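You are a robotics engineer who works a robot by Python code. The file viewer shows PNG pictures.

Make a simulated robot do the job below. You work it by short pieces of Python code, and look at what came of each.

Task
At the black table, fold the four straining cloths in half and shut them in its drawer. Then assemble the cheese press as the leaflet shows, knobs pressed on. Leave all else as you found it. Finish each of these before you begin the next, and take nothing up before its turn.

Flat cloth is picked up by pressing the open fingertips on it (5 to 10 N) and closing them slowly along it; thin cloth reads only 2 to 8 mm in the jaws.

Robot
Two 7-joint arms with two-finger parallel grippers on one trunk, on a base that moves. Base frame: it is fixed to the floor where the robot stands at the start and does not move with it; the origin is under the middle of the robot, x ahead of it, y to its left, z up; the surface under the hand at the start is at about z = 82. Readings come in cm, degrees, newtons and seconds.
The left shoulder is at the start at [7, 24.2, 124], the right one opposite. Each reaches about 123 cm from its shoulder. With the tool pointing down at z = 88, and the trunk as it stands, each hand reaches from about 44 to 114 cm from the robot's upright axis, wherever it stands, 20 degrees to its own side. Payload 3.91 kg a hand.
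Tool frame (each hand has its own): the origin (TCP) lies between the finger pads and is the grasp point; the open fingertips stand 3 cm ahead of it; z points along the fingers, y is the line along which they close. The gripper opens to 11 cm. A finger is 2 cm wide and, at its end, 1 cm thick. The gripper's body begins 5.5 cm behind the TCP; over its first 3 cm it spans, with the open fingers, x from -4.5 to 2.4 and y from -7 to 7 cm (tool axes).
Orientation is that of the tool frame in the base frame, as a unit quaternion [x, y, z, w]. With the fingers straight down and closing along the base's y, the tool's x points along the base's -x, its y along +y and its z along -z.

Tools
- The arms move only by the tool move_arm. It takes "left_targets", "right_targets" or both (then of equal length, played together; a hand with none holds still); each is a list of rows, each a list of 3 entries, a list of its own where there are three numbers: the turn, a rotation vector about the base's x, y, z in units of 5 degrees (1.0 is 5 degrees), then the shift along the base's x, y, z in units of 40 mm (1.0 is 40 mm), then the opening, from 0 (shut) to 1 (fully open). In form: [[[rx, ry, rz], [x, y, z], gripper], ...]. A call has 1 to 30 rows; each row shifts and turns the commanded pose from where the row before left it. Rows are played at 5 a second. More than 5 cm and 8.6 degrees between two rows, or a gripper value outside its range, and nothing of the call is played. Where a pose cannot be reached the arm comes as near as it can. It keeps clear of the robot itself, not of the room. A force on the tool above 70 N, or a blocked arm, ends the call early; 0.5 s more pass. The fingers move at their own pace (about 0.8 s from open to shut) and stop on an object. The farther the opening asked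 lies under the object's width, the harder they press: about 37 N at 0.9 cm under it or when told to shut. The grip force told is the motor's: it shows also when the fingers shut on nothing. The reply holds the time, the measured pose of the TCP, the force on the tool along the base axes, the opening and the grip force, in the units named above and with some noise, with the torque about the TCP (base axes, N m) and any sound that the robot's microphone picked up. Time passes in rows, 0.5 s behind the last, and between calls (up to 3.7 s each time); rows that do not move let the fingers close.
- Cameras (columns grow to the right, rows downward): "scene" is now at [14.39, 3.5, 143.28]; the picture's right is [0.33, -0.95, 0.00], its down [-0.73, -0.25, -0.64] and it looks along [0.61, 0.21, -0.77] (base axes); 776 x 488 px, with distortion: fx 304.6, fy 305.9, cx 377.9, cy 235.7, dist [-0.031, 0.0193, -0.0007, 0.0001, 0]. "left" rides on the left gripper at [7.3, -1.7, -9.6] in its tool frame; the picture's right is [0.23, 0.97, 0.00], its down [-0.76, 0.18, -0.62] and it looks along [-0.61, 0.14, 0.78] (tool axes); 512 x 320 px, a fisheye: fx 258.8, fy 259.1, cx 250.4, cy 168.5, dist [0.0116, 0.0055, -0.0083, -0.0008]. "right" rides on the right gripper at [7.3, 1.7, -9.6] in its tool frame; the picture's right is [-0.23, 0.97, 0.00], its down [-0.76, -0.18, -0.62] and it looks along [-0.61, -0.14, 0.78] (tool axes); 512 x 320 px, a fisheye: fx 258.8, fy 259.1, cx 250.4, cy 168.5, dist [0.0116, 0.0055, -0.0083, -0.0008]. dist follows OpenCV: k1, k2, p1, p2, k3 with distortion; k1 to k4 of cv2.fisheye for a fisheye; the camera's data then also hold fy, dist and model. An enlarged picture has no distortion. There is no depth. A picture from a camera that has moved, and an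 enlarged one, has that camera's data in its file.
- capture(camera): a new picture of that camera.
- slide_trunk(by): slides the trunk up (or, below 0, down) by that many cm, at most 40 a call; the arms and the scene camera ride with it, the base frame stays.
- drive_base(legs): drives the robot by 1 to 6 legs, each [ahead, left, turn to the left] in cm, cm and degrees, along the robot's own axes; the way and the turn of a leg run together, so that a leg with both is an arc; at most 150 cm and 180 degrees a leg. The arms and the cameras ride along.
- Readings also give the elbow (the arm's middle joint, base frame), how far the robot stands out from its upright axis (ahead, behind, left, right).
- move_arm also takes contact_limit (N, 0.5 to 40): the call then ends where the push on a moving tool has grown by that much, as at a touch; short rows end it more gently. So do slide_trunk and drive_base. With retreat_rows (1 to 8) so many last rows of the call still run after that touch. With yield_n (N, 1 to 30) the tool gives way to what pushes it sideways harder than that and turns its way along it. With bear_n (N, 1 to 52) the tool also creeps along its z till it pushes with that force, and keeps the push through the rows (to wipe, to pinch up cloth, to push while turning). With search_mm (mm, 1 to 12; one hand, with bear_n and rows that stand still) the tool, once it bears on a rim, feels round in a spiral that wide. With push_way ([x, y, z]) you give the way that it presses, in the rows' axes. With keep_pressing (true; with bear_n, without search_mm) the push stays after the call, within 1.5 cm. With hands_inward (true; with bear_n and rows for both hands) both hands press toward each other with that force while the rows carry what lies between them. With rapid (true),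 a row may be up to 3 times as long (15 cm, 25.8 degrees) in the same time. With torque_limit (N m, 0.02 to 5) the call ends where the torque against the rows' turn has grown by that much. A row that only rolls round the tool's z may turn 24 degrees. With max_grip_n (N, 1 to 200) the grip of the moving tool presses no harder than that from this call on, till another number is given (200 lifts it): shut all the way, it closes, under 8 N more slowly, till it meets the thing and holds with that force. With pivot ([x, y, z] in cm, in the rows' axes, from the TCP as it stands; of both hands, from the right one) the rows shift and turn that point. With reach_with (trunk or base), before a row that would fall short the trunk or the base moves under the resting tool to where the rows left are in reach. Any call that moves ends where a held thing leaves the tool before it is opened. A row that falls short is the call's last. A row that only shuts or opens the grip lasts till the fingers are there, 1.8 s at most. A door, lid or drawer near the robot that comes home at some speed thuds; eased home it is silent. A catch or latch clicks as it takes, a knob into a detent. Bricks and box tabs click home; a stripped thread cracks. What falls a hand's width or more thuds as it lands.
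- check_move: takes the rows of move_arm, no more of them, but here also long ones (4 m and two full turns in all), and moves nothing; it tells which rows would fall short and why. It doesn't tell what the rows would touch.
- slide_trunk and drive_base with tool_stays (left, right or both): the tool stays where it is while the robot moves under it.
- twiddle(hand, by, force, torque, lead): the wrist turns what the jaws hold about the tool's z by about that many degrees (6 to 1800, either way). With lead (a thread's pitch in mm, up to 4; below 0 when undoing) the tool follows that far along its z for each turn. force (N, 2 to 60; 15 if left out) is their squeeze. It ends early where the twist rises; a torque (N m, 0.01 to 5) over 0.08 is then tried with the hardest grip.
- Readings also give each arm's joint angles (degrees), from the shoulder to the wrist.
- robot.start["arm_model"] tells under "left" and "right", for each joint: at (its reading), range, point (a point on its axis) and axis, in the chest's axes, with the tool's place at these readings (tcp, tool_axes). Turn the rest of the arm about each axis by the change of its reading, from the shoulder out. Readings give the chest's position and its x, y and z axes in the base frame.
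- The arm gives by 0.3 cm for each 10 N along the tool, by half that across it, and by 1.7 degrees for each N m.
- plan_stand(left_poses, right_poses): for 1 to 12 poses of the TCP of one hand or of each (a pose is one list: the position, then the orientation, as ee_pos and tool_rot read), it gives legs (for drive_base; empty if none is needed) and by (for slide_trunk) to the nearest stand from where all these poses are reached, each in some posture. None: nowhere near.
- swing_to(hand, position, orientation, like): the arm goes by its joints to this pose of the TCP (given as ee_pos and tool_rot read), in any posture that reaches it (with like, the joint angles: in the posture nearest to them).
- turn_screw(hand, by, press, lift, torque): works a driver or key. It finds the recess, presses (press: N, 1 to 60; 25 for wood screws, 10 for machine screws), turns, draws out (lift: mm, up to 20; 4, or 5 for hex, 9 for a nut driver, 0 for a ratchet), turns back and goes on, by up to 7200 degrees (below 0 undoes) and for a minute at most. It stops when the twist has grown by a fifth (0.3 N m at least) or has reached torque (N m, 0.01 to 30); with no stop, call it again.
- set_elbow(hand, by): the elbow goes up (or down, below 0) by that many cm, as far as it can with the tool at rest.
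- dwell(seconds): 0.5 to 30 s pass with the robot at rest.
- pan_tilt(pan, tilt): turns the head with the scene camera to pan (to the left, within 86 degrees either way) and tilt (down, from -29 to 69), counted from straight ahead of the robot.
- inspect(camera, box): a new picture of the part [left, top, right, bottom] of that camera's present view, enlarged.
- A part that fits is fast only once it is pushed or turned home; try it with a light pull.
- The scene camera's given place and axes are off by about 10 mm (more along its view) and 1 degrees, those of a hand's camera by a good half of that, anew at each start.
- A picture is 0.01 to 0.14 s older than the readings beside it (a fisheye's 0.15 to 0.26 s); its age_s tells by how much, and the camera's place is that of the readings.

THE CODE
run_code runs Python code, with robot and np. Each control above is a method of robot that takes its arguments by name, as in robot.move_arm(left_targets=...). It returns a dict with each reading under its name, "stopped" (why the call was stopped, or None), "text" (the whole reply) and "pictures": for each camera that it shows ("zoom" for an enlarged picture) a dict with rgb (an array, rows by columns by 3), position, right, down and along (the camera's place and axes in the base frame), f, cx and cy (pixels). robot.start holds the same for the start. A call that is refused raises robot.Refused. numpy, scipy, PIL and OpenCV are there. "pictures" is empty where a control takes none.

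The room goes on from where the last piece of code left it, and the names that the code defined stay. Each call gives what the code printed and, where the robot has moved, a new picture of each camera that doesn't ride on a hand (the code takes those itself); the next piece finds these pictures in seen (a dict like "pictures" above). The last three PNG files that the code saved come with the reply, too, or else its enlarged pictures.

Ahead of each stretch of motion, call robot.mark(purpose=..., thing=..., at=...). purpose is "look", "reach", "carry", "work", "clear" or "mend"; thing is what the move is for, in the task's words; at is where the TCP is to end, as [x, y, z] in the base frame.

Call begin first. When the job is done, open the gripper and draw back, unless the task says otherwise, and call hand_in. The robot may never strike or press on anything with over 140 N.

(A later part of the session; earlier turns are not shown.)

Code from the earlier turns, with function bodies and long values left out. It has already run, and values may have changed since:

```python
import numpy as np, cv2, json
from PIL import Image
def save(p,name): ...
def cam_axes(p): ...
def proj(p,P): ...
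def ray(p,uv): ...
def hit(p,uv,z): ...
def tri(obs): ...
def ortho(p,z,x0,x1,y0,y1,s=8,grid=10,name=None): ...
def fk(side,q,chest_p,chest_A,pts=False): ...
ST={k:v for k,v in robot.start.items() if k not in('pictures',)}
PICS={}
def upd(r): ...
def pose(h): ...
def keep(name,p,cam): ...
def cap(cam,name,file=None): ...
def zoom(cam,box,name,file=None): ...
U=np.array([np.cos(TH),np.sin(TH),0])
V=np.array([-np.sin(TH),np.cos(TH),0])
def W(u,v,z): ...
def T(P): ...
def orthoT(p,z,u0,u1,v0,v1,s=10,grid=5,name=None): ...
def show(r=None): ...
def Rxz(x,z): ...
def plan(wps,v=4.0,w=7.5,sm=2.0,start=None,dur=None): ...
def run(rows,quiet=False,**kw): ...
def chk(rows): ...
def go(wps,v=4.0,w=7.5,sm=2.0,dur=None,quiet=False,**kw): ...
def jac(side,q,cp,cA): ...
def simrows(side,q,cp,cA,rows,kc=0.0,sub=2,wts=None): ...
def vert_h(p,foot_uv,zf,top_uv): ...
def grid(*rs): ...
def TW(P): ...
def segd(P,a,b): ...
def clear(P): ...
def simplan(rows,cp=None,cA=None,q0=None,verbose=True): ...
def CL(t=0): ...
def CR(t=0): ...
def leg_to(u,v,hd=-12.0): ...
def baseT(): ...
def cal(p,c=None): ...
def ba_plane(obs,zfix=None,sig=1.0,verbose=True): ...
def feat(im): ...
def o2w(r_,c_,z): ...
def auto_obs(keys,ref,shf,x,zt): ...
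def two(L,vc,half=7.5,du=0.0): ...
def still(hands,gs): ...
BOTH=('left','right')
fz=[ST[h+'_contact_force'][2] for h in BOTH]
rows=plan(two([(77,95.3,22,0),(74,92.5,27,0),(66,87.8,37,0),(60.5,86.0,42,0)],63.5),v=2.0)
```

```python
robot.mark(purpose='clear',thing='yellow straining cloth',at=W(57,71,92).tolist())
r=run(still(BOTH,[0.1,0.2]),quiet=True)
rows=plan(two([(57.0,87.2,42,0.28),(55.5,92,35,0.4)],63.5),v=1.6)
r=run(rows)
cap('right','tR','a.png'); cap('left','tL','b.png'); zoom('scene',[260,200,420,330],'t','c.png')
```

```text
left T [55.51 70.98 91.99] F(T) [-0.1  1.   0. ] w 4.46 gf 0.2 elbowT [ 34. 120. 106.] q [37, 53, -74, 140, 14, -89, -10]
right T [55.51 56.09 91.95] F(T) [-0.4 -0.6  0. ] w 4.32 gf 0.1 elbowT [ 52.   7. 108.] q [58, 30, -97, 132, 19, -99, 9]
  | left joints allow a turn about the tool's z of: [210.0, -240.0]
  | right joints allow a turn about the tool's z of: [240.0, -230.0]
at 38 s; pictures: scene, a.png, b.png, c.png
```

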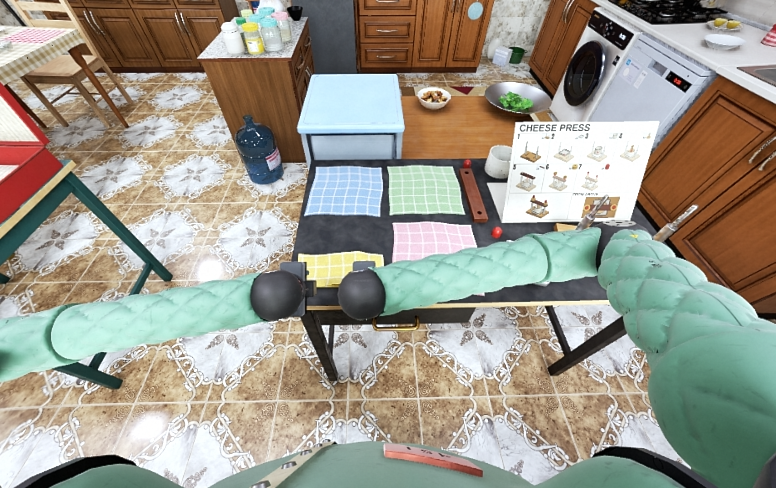

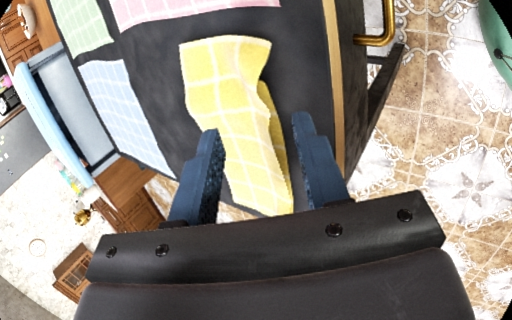

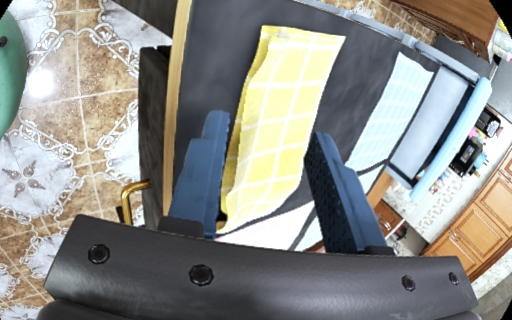

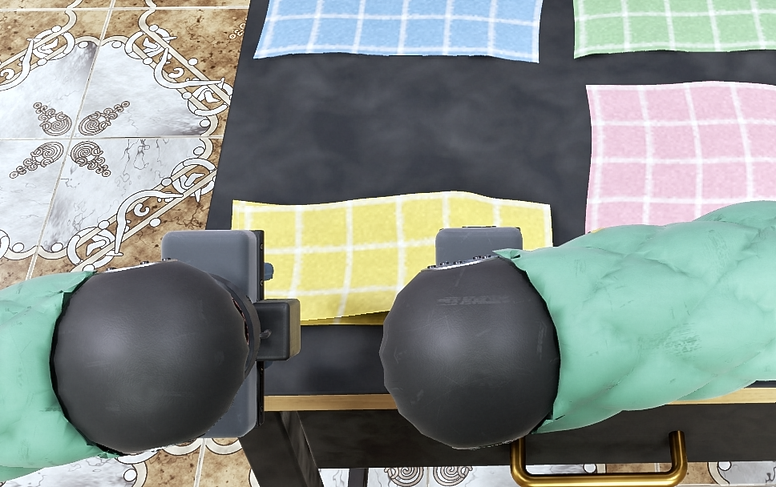

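```python
zoom('right',[150,15,330,225],'t','a.png'); zoom('left',[190,10,370,240],'t2','b.png')
ims=[orthoT(cal(PICS[k]),82.5,52,78,46,80,s=16) for k in ('tL','tR')]
Image.fromarray(np.hstack(ims)).save('c.png')
```

```text
at 38 s; pictures: a.png, b.png, c.png
```

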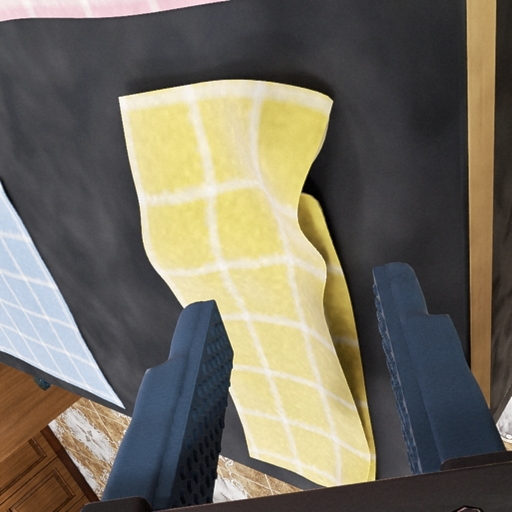

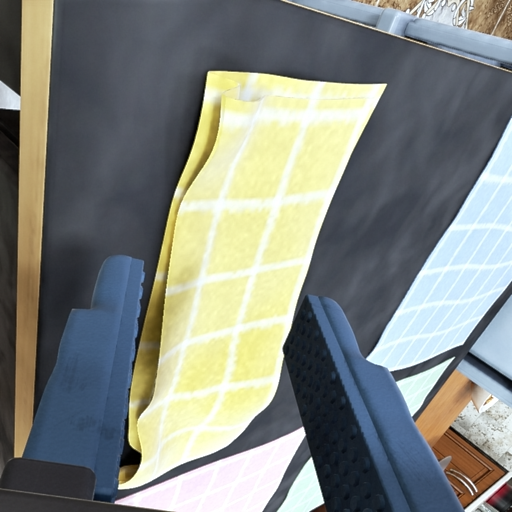

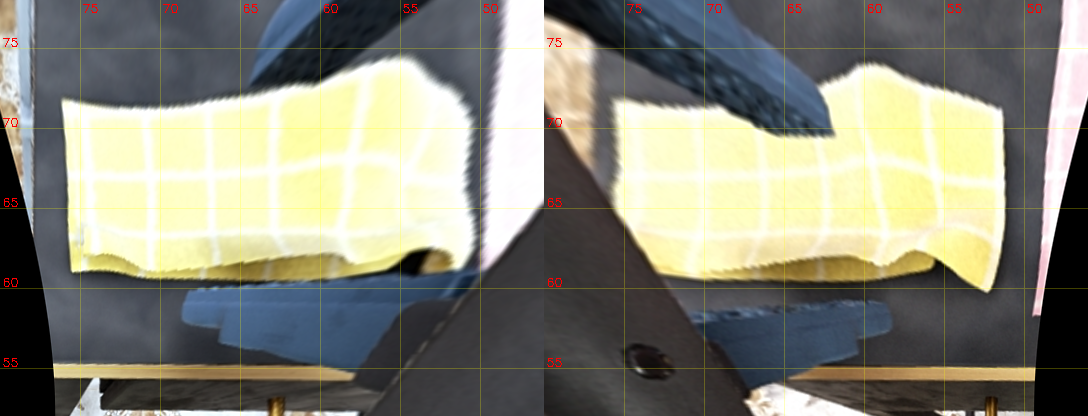

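```python
def pair(L,vl,vr,dl=0.0,dr=0.0):
    return {'left':[(W(u+dl,vl,z),CL(t),g) for u,z,t,g in L],'right':[(W(u+dr,vr,z),CR(t),g) for u,z,t,g in L]}
wp=pair([(66,93,12,0.36),(70.35,90,0,0.36),(70.35,86.3,0,0.36)],46.4,25.6,0.7,-0.7)
wp['left'][0]=(W(66,51,93.5),CL(12),0.36); wp['right'][0]=(W(65,31,93.5),CR(12),0.36)
rows=plan(wp,v=[4,3.5,2.5]); chk(rows); simplan(rows)
robot.mark(purpose='reach',thing='pink straining cloth',at=W(71,46.4,85).tolist())
r=run(rows)
cap('right','R5','a.png'); cap('left','L5')
zoom('scene',[280,225,400,305],'t','b.png')
ims=[orthoT(cal(PICS[k]),82,54,88,20,52,s=14) for k in ('L5','R5')]
Image.fromarray(np.hstack(ims)).save('c.png')
```

```text
13 rows: every row is in reach
left end elbow [ 55.  93. 105.] clear {'table': 14} margins [102, 43, 69, 4, 107, 14, 157]
right end elbow [ 37. -12. 113.] clear {'post1': 14} margins [114, 54, 53, 11, 100, 16, 135]
left T [71.09 46.46 86.25] F(T) [ 0.1 -0.3  0.2] w 3.83 gf 0.1 elbowT [51. 92. 99.] q [47, 18, -68, 100, 50, -101, -20]
right T [69.66 25.59 86.33] F(T) [ 0.4 -0.1  0.1] w 4.03 gf 0.0 elbowT [ 40. -13. 120.] q [65, 56, -90, 112, 68, -76, -32]
  | left joints allow a turn about the tool's z of: [160.0, -210.0]
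  | right joints allow a turn about the tool's z of: [210.0, -140.0]
at 42 s; pictures: scene, a.png, b.png, c.png
```

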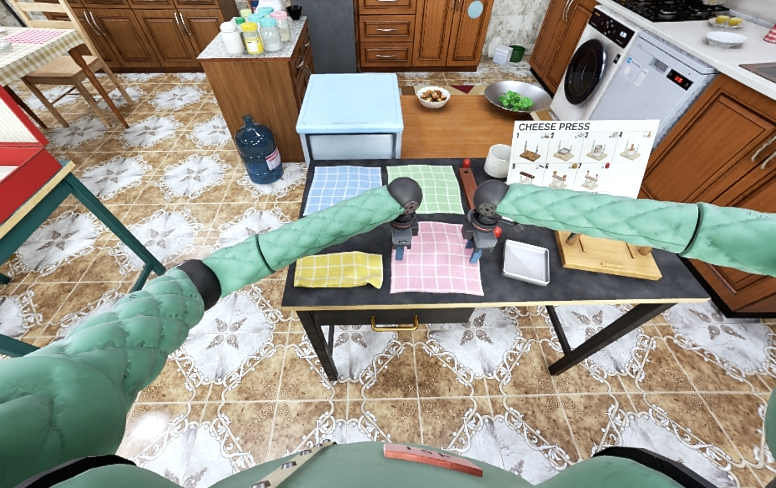

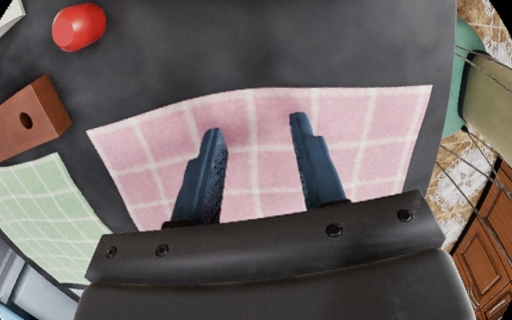

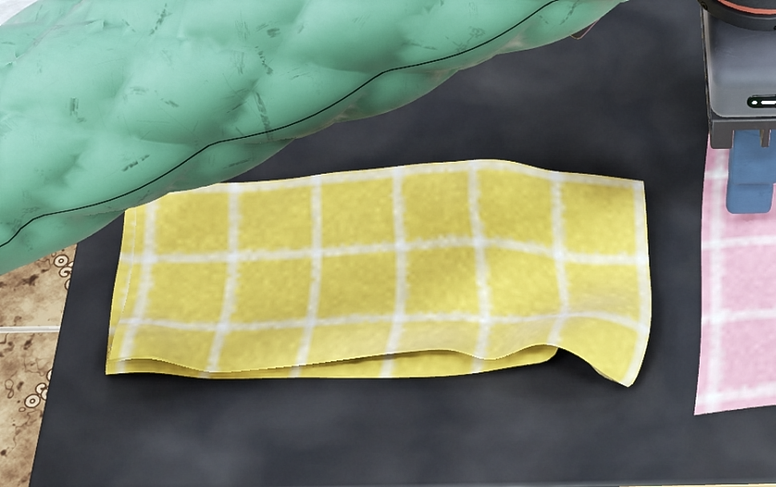

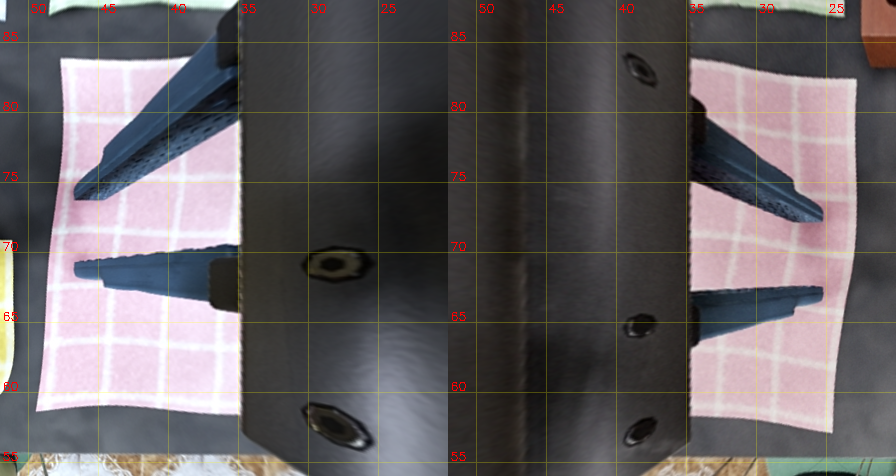

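```python
robot.mark(purpose='work',thing='pink straining cloth',at=W(71,46.4,85).tolist())
r=run(still(BOTH,[0.36]*7+list(np.linspace(0.36,0,10)[1:])+[0,0]),bear_n=7)
cap('right','tR'); cap('left','tL'); a=np.hstack([PICS['tL']['rgb'],PICS['tR']['rgb']])
ok=min(ST[h+'_grip_width'] for h in BOTH)>0.05
if ok:
    robot.mark(purpose='work',thing='pink straining cloth',at=W(77,46.4,97.5).tolist())
    wp=pair([(70.35,91,0,0),(71.5,96,8,0),(76.5,97.8,18,0)],46.5,25.5,0.7,-0.7)
    wp['left'][-1]=(W(76.5,46.6,97.8),CL(18),0); wp['right'][-1]=(W(76.5,25.4,97.8),CR(18),0)
    r=run(plan(wp,v=2.0))
    cap('right','tR'); cap('left','tL'); a=np.vstack([a,np.hstack([PICS['tL']['rgb'],PICS['tR']['rgb']])])
Image.fromarray(a).save('a.png'); zoom('scene',[370,180,530,310],'t','b.png')
```

```text
left T [71.09 46.38 85.11] F(T) [-0.9  0.1  8.5] w 0.2 gf 36.9 elbowT [51. 92. 99.] q [46, 18, -68, 99, 49, -100, -20]
right T [69.69 25.7  85.19] F(T) [-0.2  2.1  6. ] w 0.2 gf 37.1 elbowT [ 40. -13. 119.] q [64, 56, -90, 111, 68, -75, -33]
  | left_mean force: [-0.26, -0.44, 5.23]
  | right_mean force: [-0.23, 0.68, 5.16]
  | left joints allow a turn about the tool's z of: [160.0, -220.0]
  | right joints allow a turn about the tool's z of: [210.0, -140.0]
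left T [76.42 46.46 97.48] F(T) [ 0.2 -5.5  0.3] w 0.2 gf 37.0 elbowT [ 55.  93. 104.] q [54, 19, -68, 106, 41, -100, -18]
right T [76.44 25.49 97.46] F(T) [-0.1  5.7  0. ] w 0.2 gf 37.3 elbowT [ 40. -14. 123.] q [69, 58, -85, 116, 59, -74, -30]
  | left joints allow a turn about the tool's z of: [170.0, -180.0]
  | right joints allow a turn about the tool's z of: [270.0, -150.0]
at 49 s; pictures: scene, a.png, b.png
```

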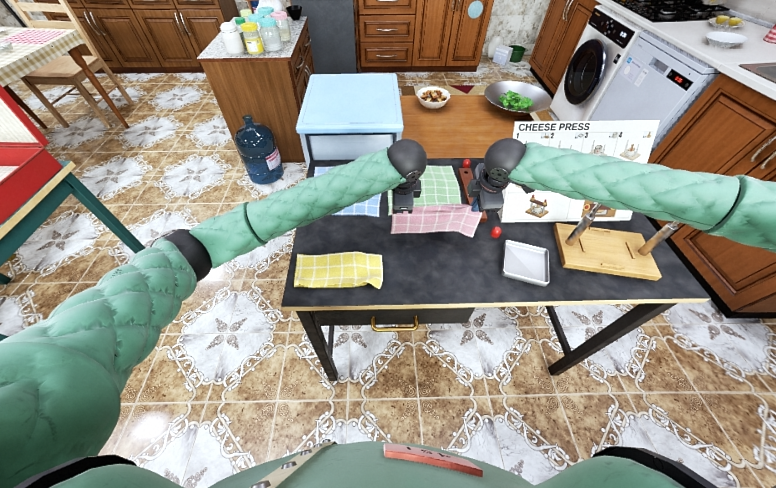

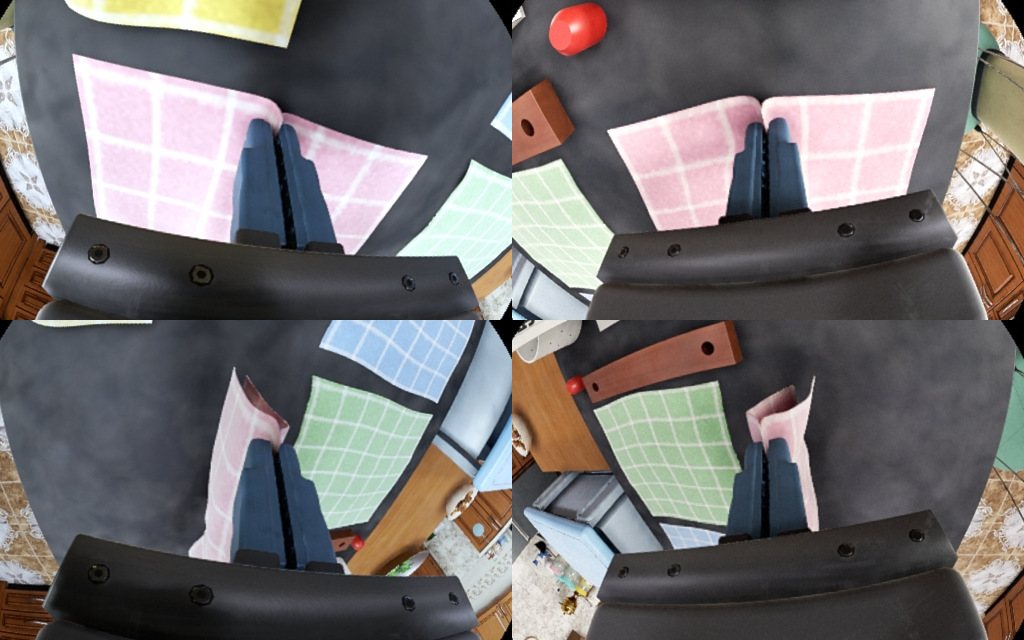

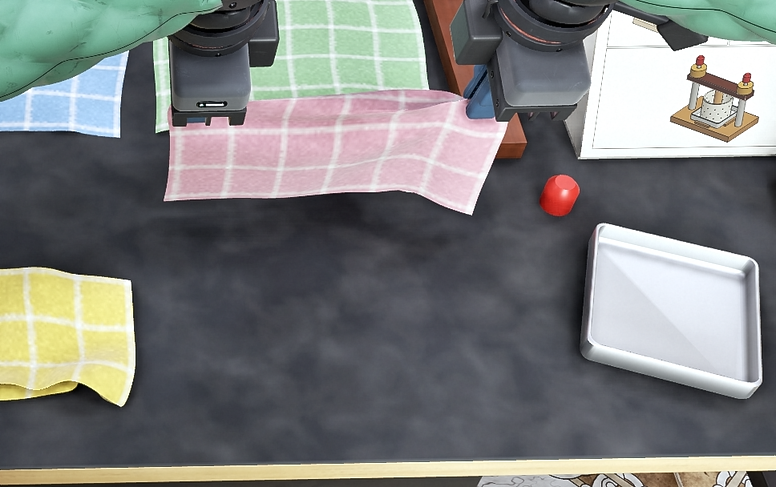

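```python
robot.mark(purpose='work',thing='pink straining cloth',at=W(59,46.3,86).tolist())
rows=plan(pair([(74.5,94.6,23,0),(65,88.2,36,0),(59.0,85.9,42,0)],46.3,25.65),v=2.0); chk(rows); simplan(rows)
r=run(rows)
cap('right','tR'); cap('left','tL'); a=np.hstack([PICS['tL']['rgb'],PICS['tR']['rgb']])
robot.mark(purpose='clear',thing='pink straining cloth',at=W(56,46.3,92).tolist())
rows=plan(pair([(56.0,87.2,42,0.28),(56,92,35,0.36)],46.3,25.65),v=1.8)
s=still(BOTH,[0.1,0.2]); r=run({h:s[h]+[[x[0],x[1],max(x[2],0.2)] for x in rows[h]] for h in BOTH})
cap('right','tR'); cap('left','tL'); a=np.vstack([a,np.hstack([PICS['tL']['rgb'],PICS['tR']['rgb']])])
Image.fromarray(a).save('a.png'); zoom('scene',[370,200,530,320],'t','b.png')
```

```text
13 rows: every row is in reach
left end elbow [45. 96. 95.] clear {'table': 7} margins [105, 43, 62, 23, 123, 16, 155]
right end elbow [ 23. -18. 111.] clear {'table': 14} margins [91, 81, 65, 11, 107, 41, 142]
left T [59.06 46.42 85.88] F(T) [ 0.1 -2.5  0.4] w 0.2 gf 37.0 elbowT [46. 97. 96.] q [42, 23, -87, 121, 1, -98, -2]
right T [59.05 25.61 86.03] F(T) [-0.5  3.   0.2] w 0.2 gf 37.1 elbowT [ 29. -18. 118.] q [49, 67, -93, 133, 4, -66, -1]
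  | left joints allow a turn about the tool's z of: [230.0, -190.0]
  | right joints allow a turn about the tool's z of: [270.0, -200.0]
left T [56.   46.38 92.05] F(T) [0.  0.9 0.2] w 3.89 gf 0.0 elbowT [47. 95. 96.] q [43, 22, -81, 127, 10, -107, -4]
right T [56.02 25.52 91.94] F(T) [-0.2 -0.5  0.1] w 3.99 gf 0.1 elbowT [ 27. -19. 121.] q [52, 70, -90, 140, 18, -70, -6]
  | left joints allow a turn about the tool's z of: [240.0, -170.0]
  | right joints allow a turn about the tool's z of: [270.0, -190.0]
at 56 s; pictures: scene, a.png, b.png
```

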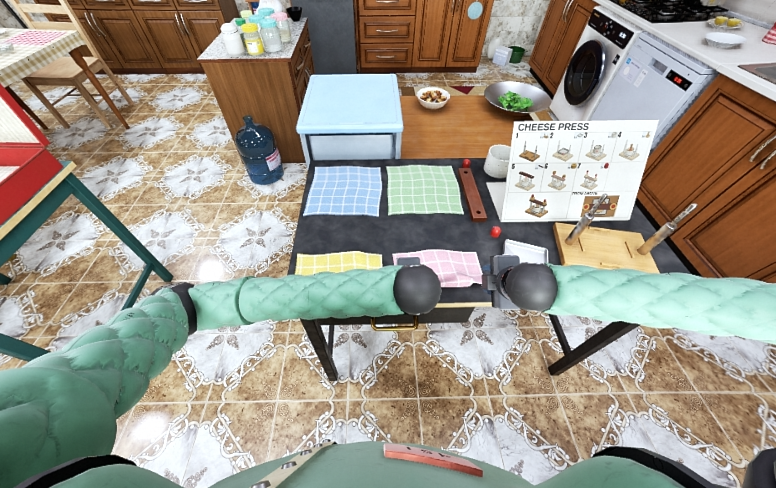

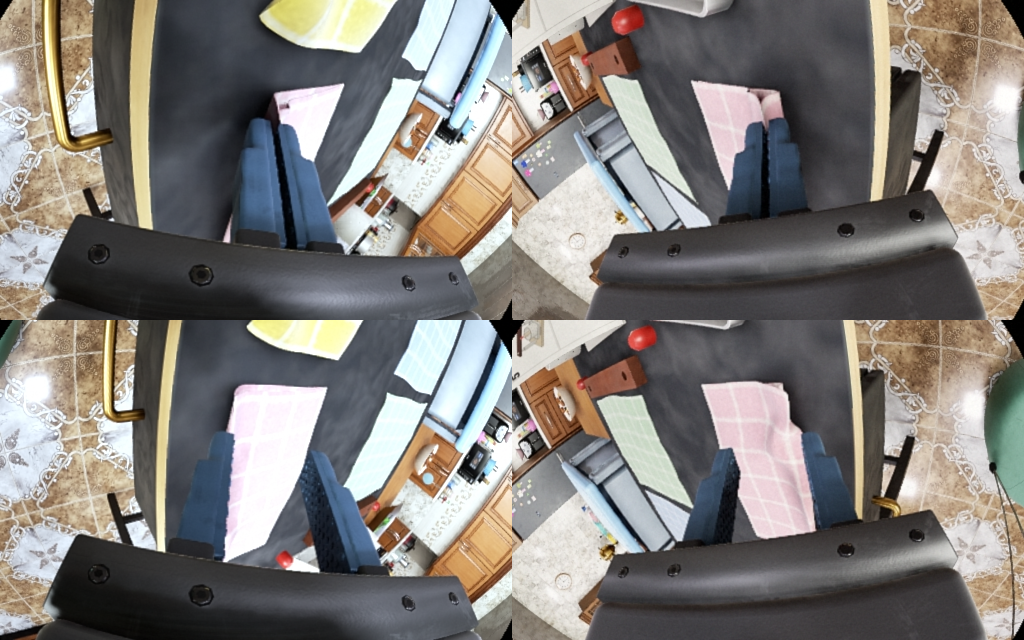

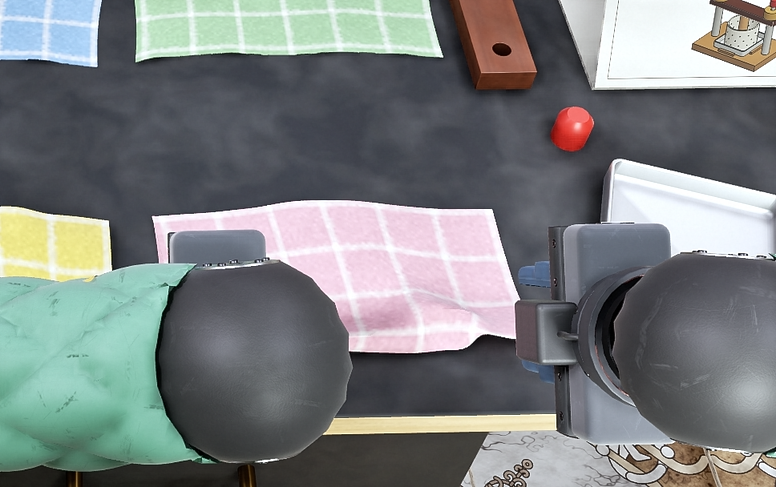

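```python
a=zoom('left',[215,0,375,130],'t')['rgb']; b=zoom('right',[170,40,330,230],'t2')['rgb']
Image.fromarray(np.hstack([a,b])).save('a.png')
ims=[orthoT(cal(PICS[k]),82.3,52,78,20,60,s=14) for k in ('tL','tR')]
Image.fromarray(np.hstack(ims)).save('c.png')
```

```text
at 56 s; pictures: a.png, c.png
```

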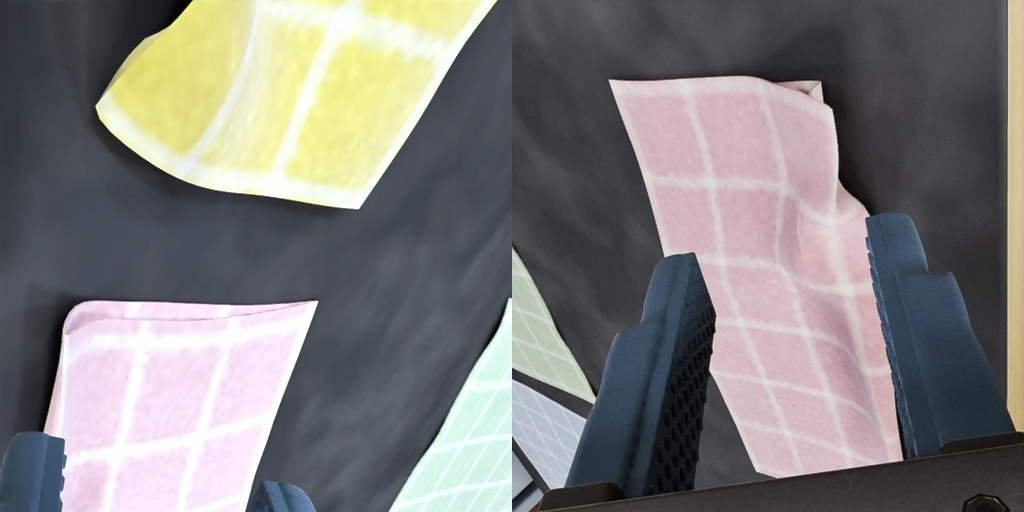

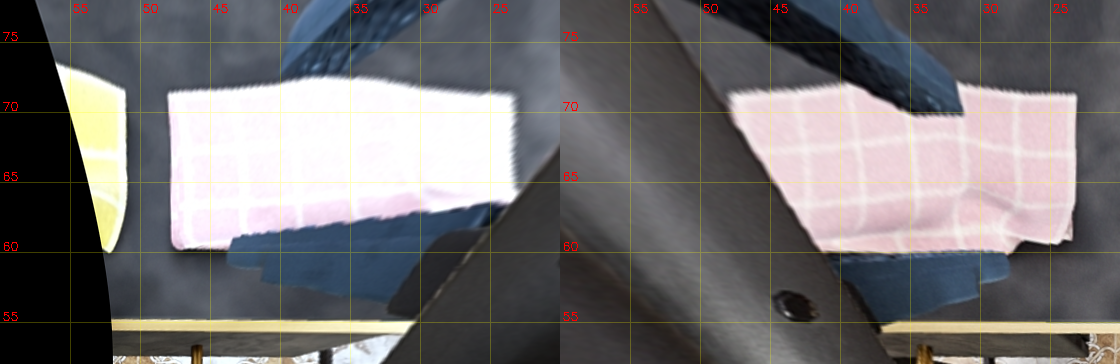

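```python
wp={'left':[(W(60,66,92.5),CL(8),0.36),(W(61.5,73.7,90),CL(0),0.36),(W(61.5,73.7,87.3),CL(0),0.36)],
    'right':[(W(60,45.5,92.5),CR(8),0.36),(W(61.2,53.4,90),CR(0),0.36),(W(61.2,53.4,87.3),CR(0),0.36)]}
rows=plan(wp,v=[4,3.5,2.5]); chk(rows); simplan(rows)
robot.mark(purpose='mend',thing='yellow straining cloth',at=W(61.5,73.7,85).tolist())
r=run(rows)
cap('right','tR'); cap('left','tL')
a=zoom('left',[170,30,400,220],'t')['rgb']; b=zoom('right',[130,30,360,220],'t2')['rgb']
Image.fromarray(np.hstack([a,b])).save('a.png')
ims=[orthoT(cal(PICS[k]),82.4,54,76,48,80,s=18,grid=2) for k in ('tL','tR')]
Image.fromarray(np.hstack(ims)).save('c.png')
```

```text
11 rows: every row is in reach
left end elbow [ 39. 118. 110.] clear {'table': 10} margins [108, 46, 67, 14, 106, 8, 149]
right end elbow [ 49.   4. 105.] clear {'table': 15} margins [114, 54, 61, 4, 107, 18, 160]
left T [61.5  73.68 87.22] F(T) [-0.2  0.2  0.2] w 3.89 gf 0.1 elbowT [ 37. 117. 105.] q [38, 49, -63, 123, 56, -94, -25]
right T [61.16 53.27 87.24] F(T) [ 0.2 -0.1  0.3] w 3.99 gf 0.0 elbowT [ 51.   4. 109.] q [59, 33, -87, 117, 60, -89, -7]
  | left joints allow a turn about the tool's z of: [150.0, -220.0]
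  | right joints allow a turn about the tool's z of: [200.0, -170.0]
at 59 s; pictures: scene, a.png, c.png
```

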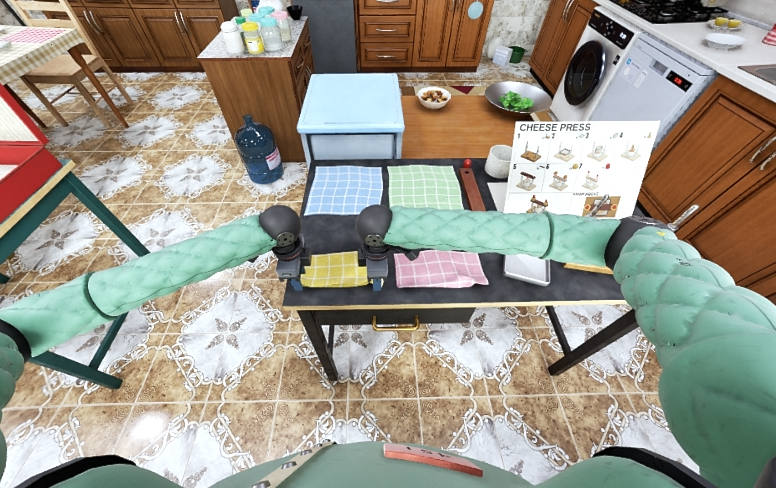

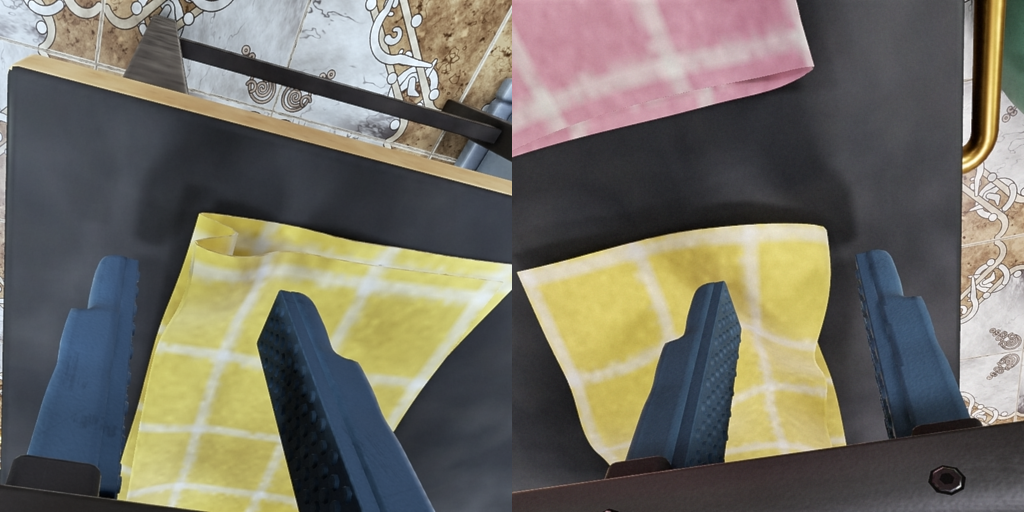

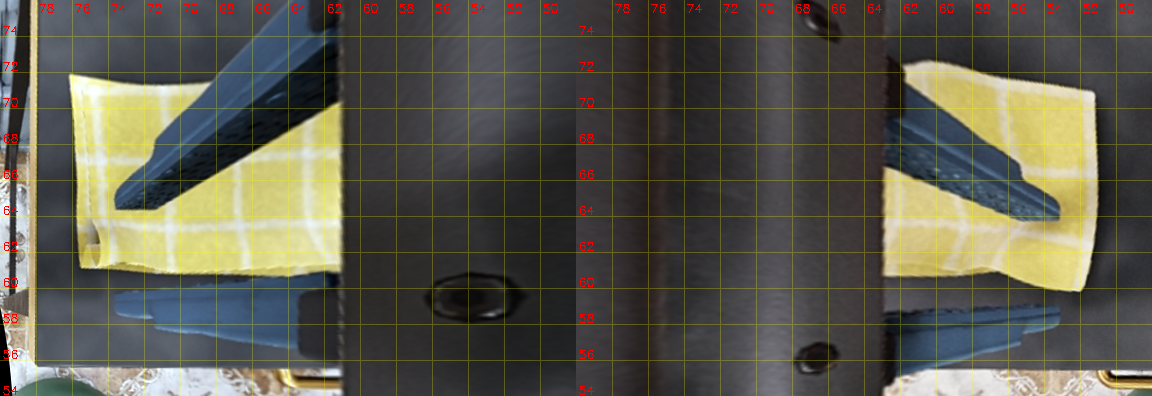

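```python
def pinch_rows(g0,n0,shift,n=9,pre=None):
    out={}
    for h in BOTH:
        p=np.zeros(3) if pre is None else np.array(pre[h])
        rows=[[[0,0,0],(p/4/2).tolist() if i<2 else [0,0,0],g0] for i in range(n0)]
        rows+=[[[0,0,0],(U*shift/n/4).tolist(),float(g)] for g in np.linspace(g0,0,n+1)[1:]]
        rows+=[[[0,0,0],[0,0,0],0.0]]*2
        out[h]=rows
    return out
def hands(name=None):
    cap('right','tR'); cap('left','tL'); a=np.hstack([PICS['tL']['rgb'],PICS['tR']['rgb']])
    if name: Image.fromarray(a).save(name)
    return a
r=run(pinch_rows(0.36,10,1.8,pre={'left':[0,0,0],'right':-0.4*U}),bear_n=7)
a=hands()
if min(ST[h+'_grip_width'] for h in BOTH)>0.05:
    pl,pr=T(pose('left')[0]),T(pose('right')[0]); dl=(pl[0]-pr[0])/2
    wp=pair([(66,91,0,0),(71,96,8,0),(76.5,97.8,18,0)],pl[1],pr[1],dl,-dl)
    r=run(plan(wp,v=2.0)); a=np.vstack([a,hands()])
Image.fromarray(a).save('a.png'); zoom('scene',[260,180,420,310],'t','b.png')
```

```text
left T [63.23 73.58 85.18] F(T) [-3.9 -0.5  6.4] w 0.2 gf 36.6 elbowT [ 37. 117. 105.] q [38, 48, -63, 119, 55, -93, -27]
right T [62.45 53.41 85.22] F(T) [-4.5  1.7  7. ] w 0.2 gf 37.2 elbowT [ 51.   5. 109.] q [58, 32, -88, 114, 59, -88, -9]
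  | left_mean force: [-3.93, 0.41, 6.38]
  | right_mean force: [-3.91, 2.63, 6.97]
  | left joints allow a turn about the tool's z of: [150.0, -220.0]
  | right joints allow a turn about the tool's z of: [210.0, -170.0]
left T [76.97 73.72 97.45] F(T) [-0.1  0.4  0.2] w 0.2 gf 37.0 elbowT [ 43. 115. 109.] q [48, 46, -59, 116, 48, -91, -31]
right T [76.2  53.36 97.59] F(T) [-0.3 -0.2  0. ] w 0.2 gf 37.3 elbowT [ 55.   5. 116.] q [68, 31, -84, 111, 52, -88, -12]
  | left joints allow a turn about the tool's z of: [150.0, -260.0]
  | right joints allow a turn about the tool's z of: [240.0, -180.0]
at 67 s; pictures: scene, a.png, b.png
```

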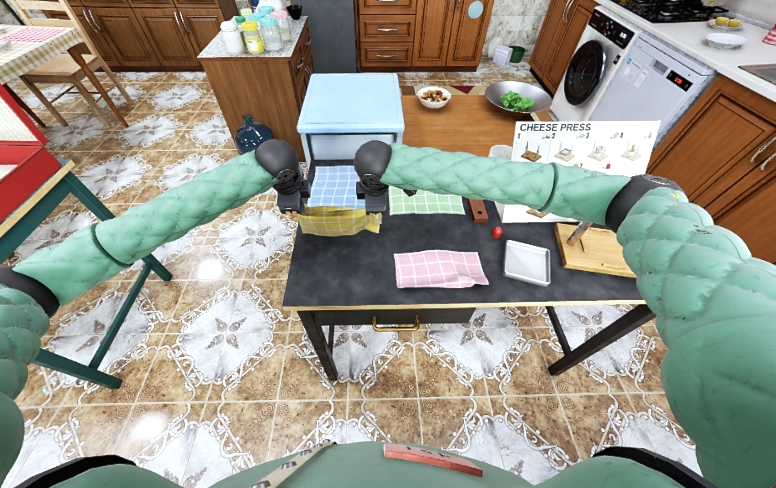

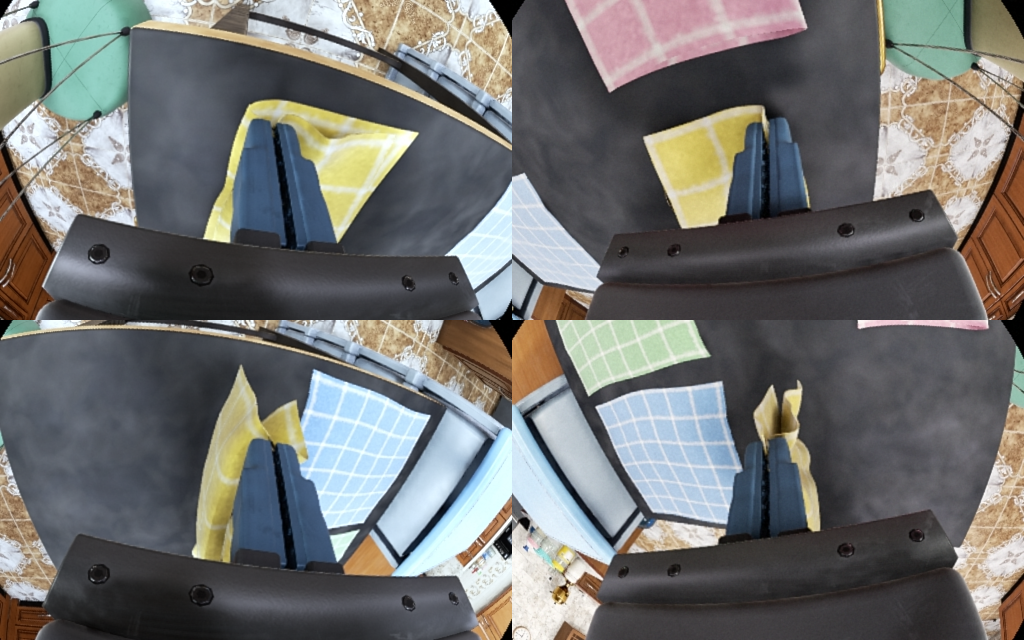

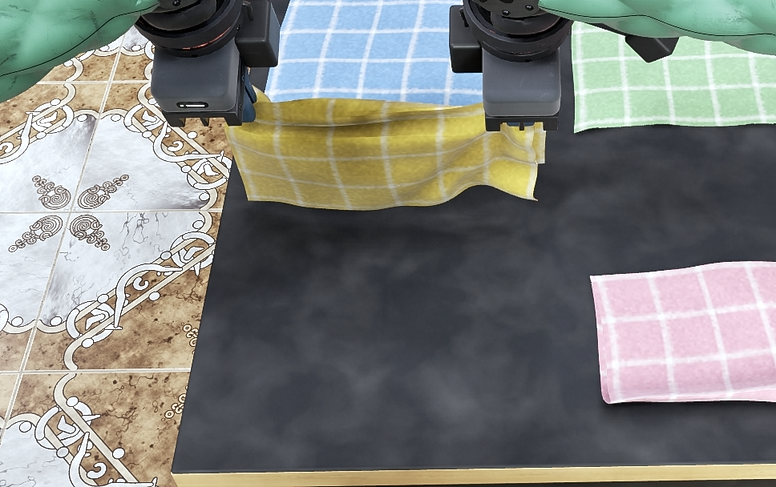

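```python
a=zoom('left',[180,25,340,185],'t')['rgb']; b=zoom('right',[190,40,330,180],'t2')['rgb']
Image.fromarray(np.hstack([a,b])).save('a.png'); zoom('scene',[285,190,405,260],'t3','b.png')
```

```text
at 67 s; pictures: a.png, b.png
```

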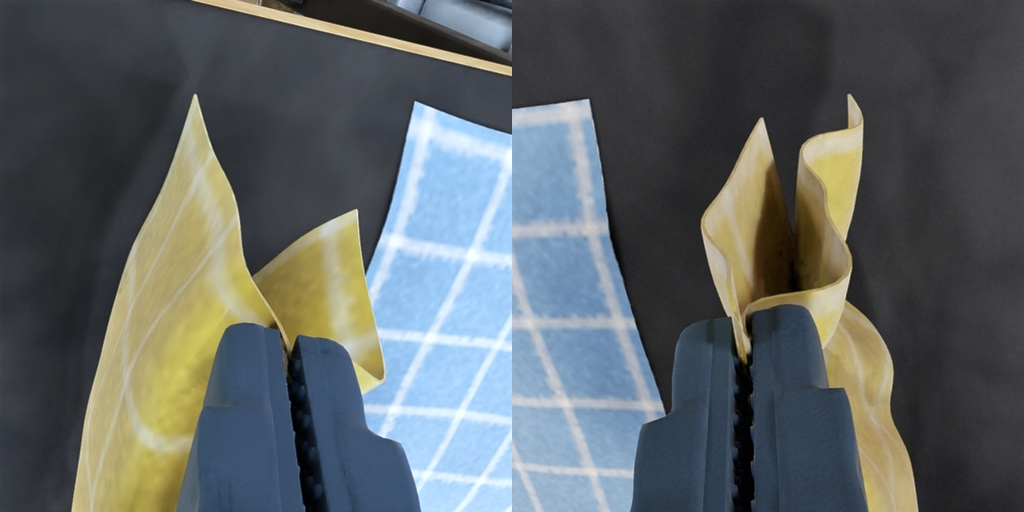

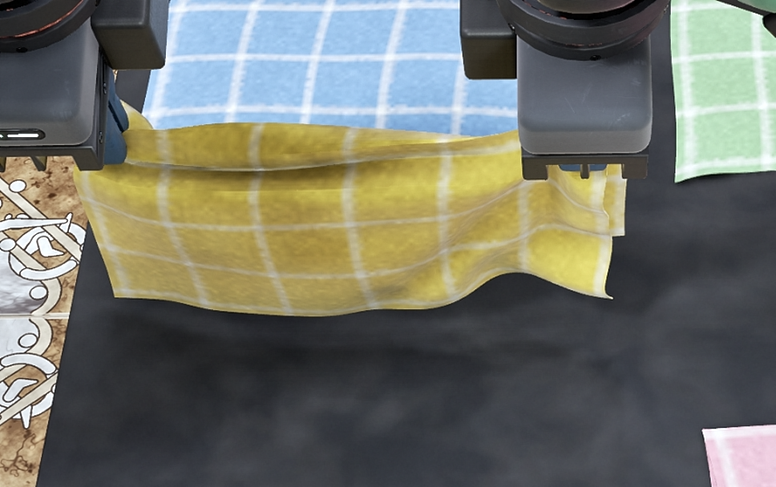

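```python
rows={'right':[[[0,0,0],(-V*0.15/4).tolist(),0.0]]*10}
r=run(rows,contact_limit=2.5)
hands('a.png'); zoom('scene',[285,190,405,260],'t3','b.png')
```

```text
STOPPED: stopped in row 5 (right hand): the force on the tool changed by as much as was asked; the commanded pose now lies on the row's line, as far along as the tool got
left T [77.01 73.67 97.49] F(T) [-0.1 -1.8  0.2] w 0.2 gf 36.8 elbowT [ 43. 115. 109.] q [48, 46, -59, 116, 48, -91, -31]
right T [76.31 52.96 97.57] F(T) [0.2 2.4 0. ] w 0.2 gf 37.1 elbowT [ 55.   5. 116.] q [68, 32, -84, 111, 52, -88, -12]
  | right joints allow a turn about the tool's z of: [240.0, -180.0]
  | stopped in row 5 (right hand): the force on the tool changed by as much as was asked; the commanded pose now lies on the row's line, as far along as the tool got
at 69 s; pictures: scene, a.png, b.png
```

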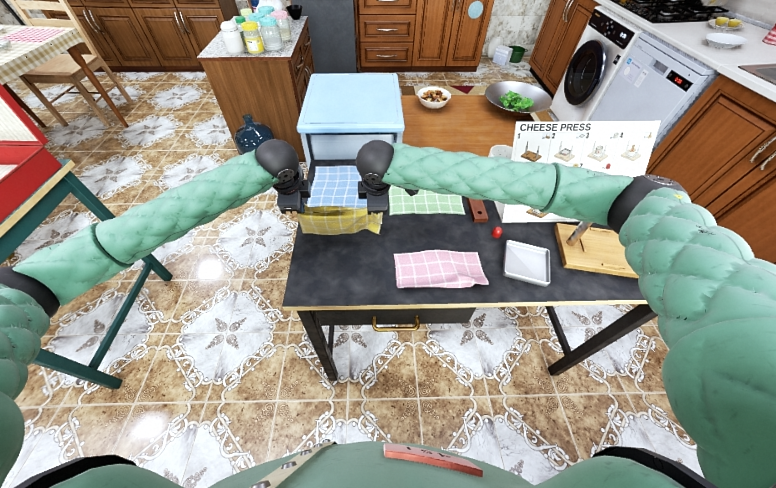

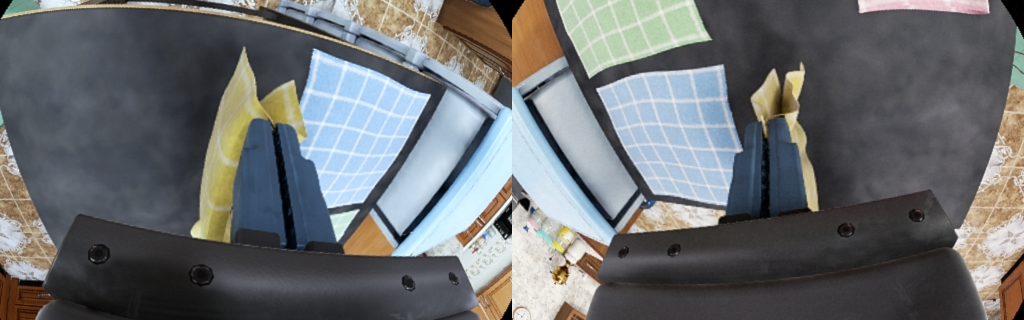

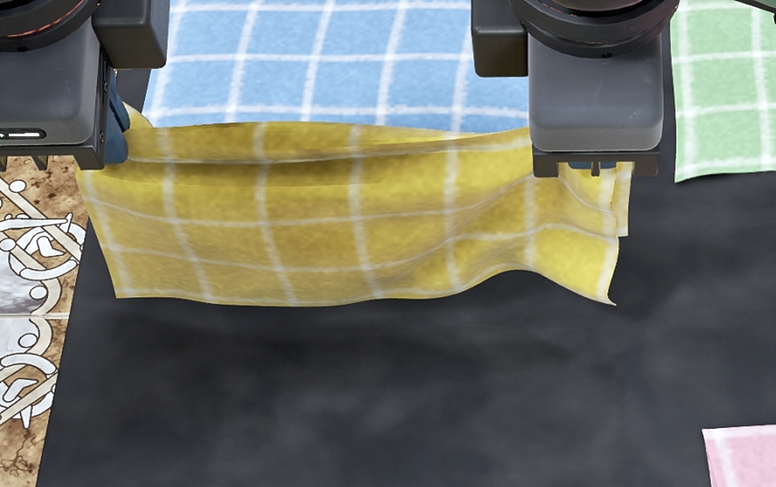

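```python
robot.mark(purpose='mend',thing='yellow straining cloth',at=W(59,73.7,86).tolist())
rows=plan(pair([(74,94.8,23,0),(64.5,88.3,36,0),(59.0,85.9,42,0)],73.65,53.0),v=2.0); chk(rows)
r=run(rows,quiet=True); a=hands()
robot.mark(purpose='clear',thing='yellow straining cloth',at=W(56,73.7,92).tolist())
rows=plan(pair([(56.0,87.2,42,0.28),(56.5,92,33,0.36)],73.65,53.0),v=1.8)
s=still(BOTH,[0.1,0.2]); r=run({h:s[h]+[[x[0],x[1],max(x[2],0.2)] for x in rows[h]] for h in BOTH})
hands()
a=zoom('left',[190,10,370,240],'t')['rgb']; b=zoom('right',[150,15,330,225],'t2')['rgb']
Image.fromarray(np.hstack([a,b])).save('a.png'); zoom('scene',[285,235,405,305],'t3','b.png')
ims=[orthoT(cal(PICS[k]),82.3,52,78,46,80,s=16) for k in ('tL','tR')]
Image.fromarray(np.hstack(ims)).save('c.png')
```

```text
13 rows: every row is in reach
left T [56.48 73.65 92.05] F(T) [-0.2  0.8  0.2] w 3.99 gf 0.1 elbowT [ 30. 121. 106.] q [31, 55, -65, 140, 17, -87, -15]
right T [56.49 52.95 92.03] F(T) [ 0.  -0.6  0.2] w 3.93 gf 0.1 elbowT [ 50.   3. 108.] q [57, 34, -94, 133, 21, -97, 6]
  | left joints allow a turn about the tool's z of: [200.0, -230.0]
  | right joints allow a turn about the tool's z of: [240.0, -230.0]
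at 80 s; pictures: scene, a.png, b.png, c.png
```

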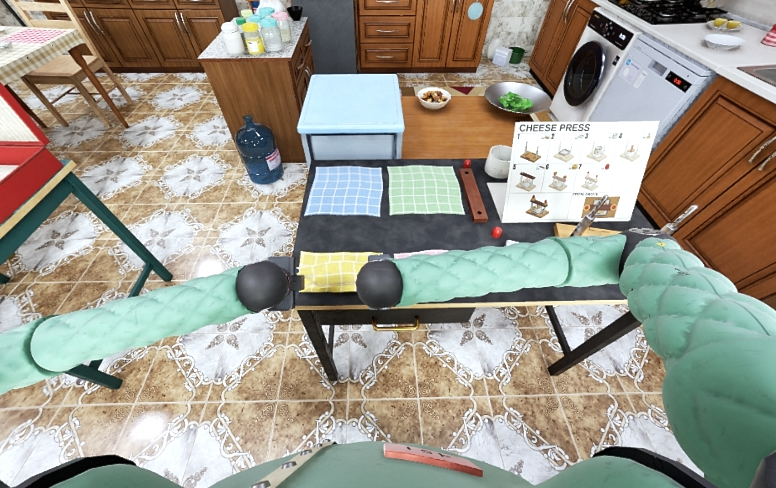

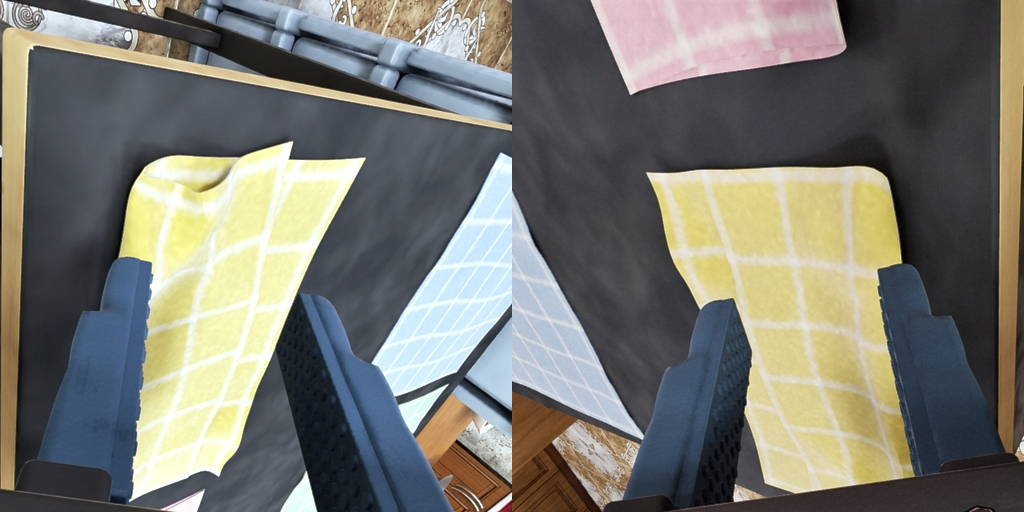

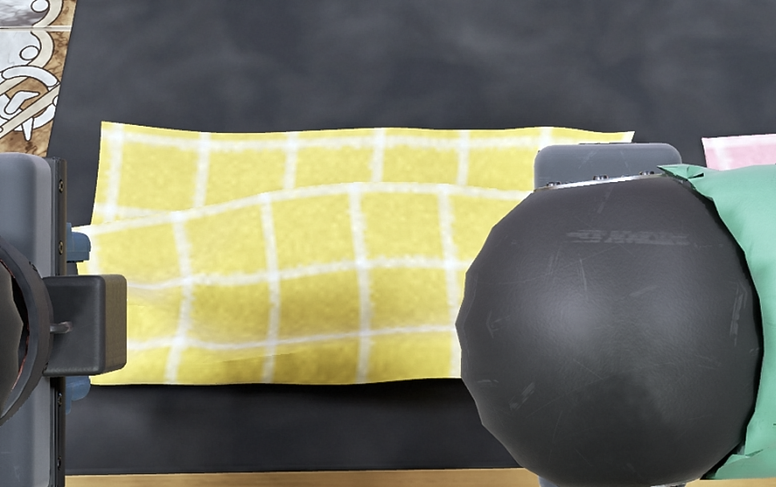

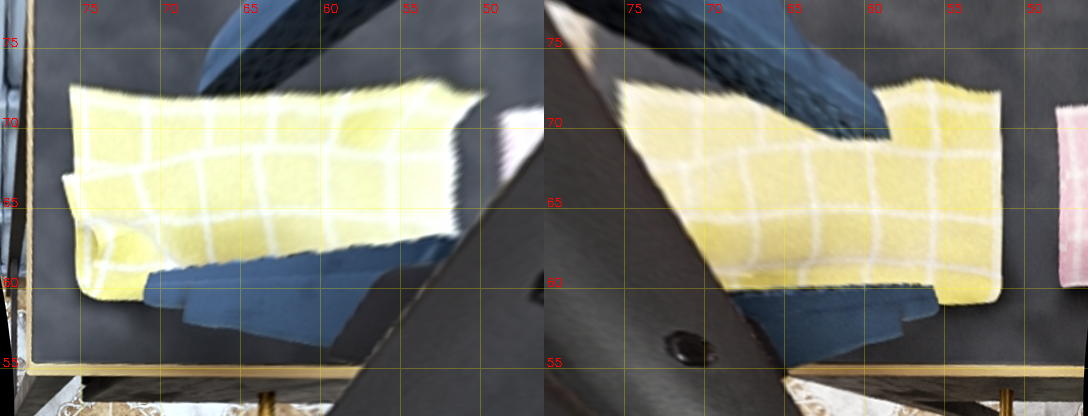

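```python
robot.mark(purpose='mend',thing='yellow straining cloth',at=W(72.3,74,85).tolist())
wp={'left':[(W(64,74,90),CL(5),0.05),(W(65.3,74,86.2),CL(0),0.0)],'right':[(W(65.5,53.6,90),CR(5),0.05),(W(66.9,53.6,86.2),CR(0),0.0)]}
r=run(plan(wp,v=[3.5,2]),quiet=True)
a=hands()
rows={h:[[[0,0,0],[0,0,0],0.0]]*5+[[[0,0,0],(U*d/8/4).tolist(),0.0]]*8 for h,d in(('left',6.8),('right',5.0))}
r=run(rows,bear_n=3)
a=np.vstack([a,hands()]); Image.fromarray(a).save('a.png')
ims=[orthoT(cal(PICS[k]),82.3,52,78,46,80,s=16) for k in ('tL','tR')]
Image.fromarray(np.hstack(ims)).save('c.png'); zoom('scene',[285,235,405,305],'t3','b.png')
```

```text
left T [72.16 74.   85.16] F(T) [-1.4  0.5  3.9] w 0.0 gf 28.9 elbowT [ 41. 114. 104.] q [42, 44, -61, 109, 56, -93, -34]
right T [71.9  53.61 85.22] F(T) [-0.9  0.   3.8] w 0.0 gf 28.7 elbowT [ 53.   7. 109.] q [59, 29, -84, 103, 61, -87, -18]
  | left joints allow a turn about the tool's z of: [140.0, -230.0]
  | right joints allow a turn about the tool's z of: [220.0, -160.0]
at 85 s; pictures: scene, a.png, c.png, b.png
```

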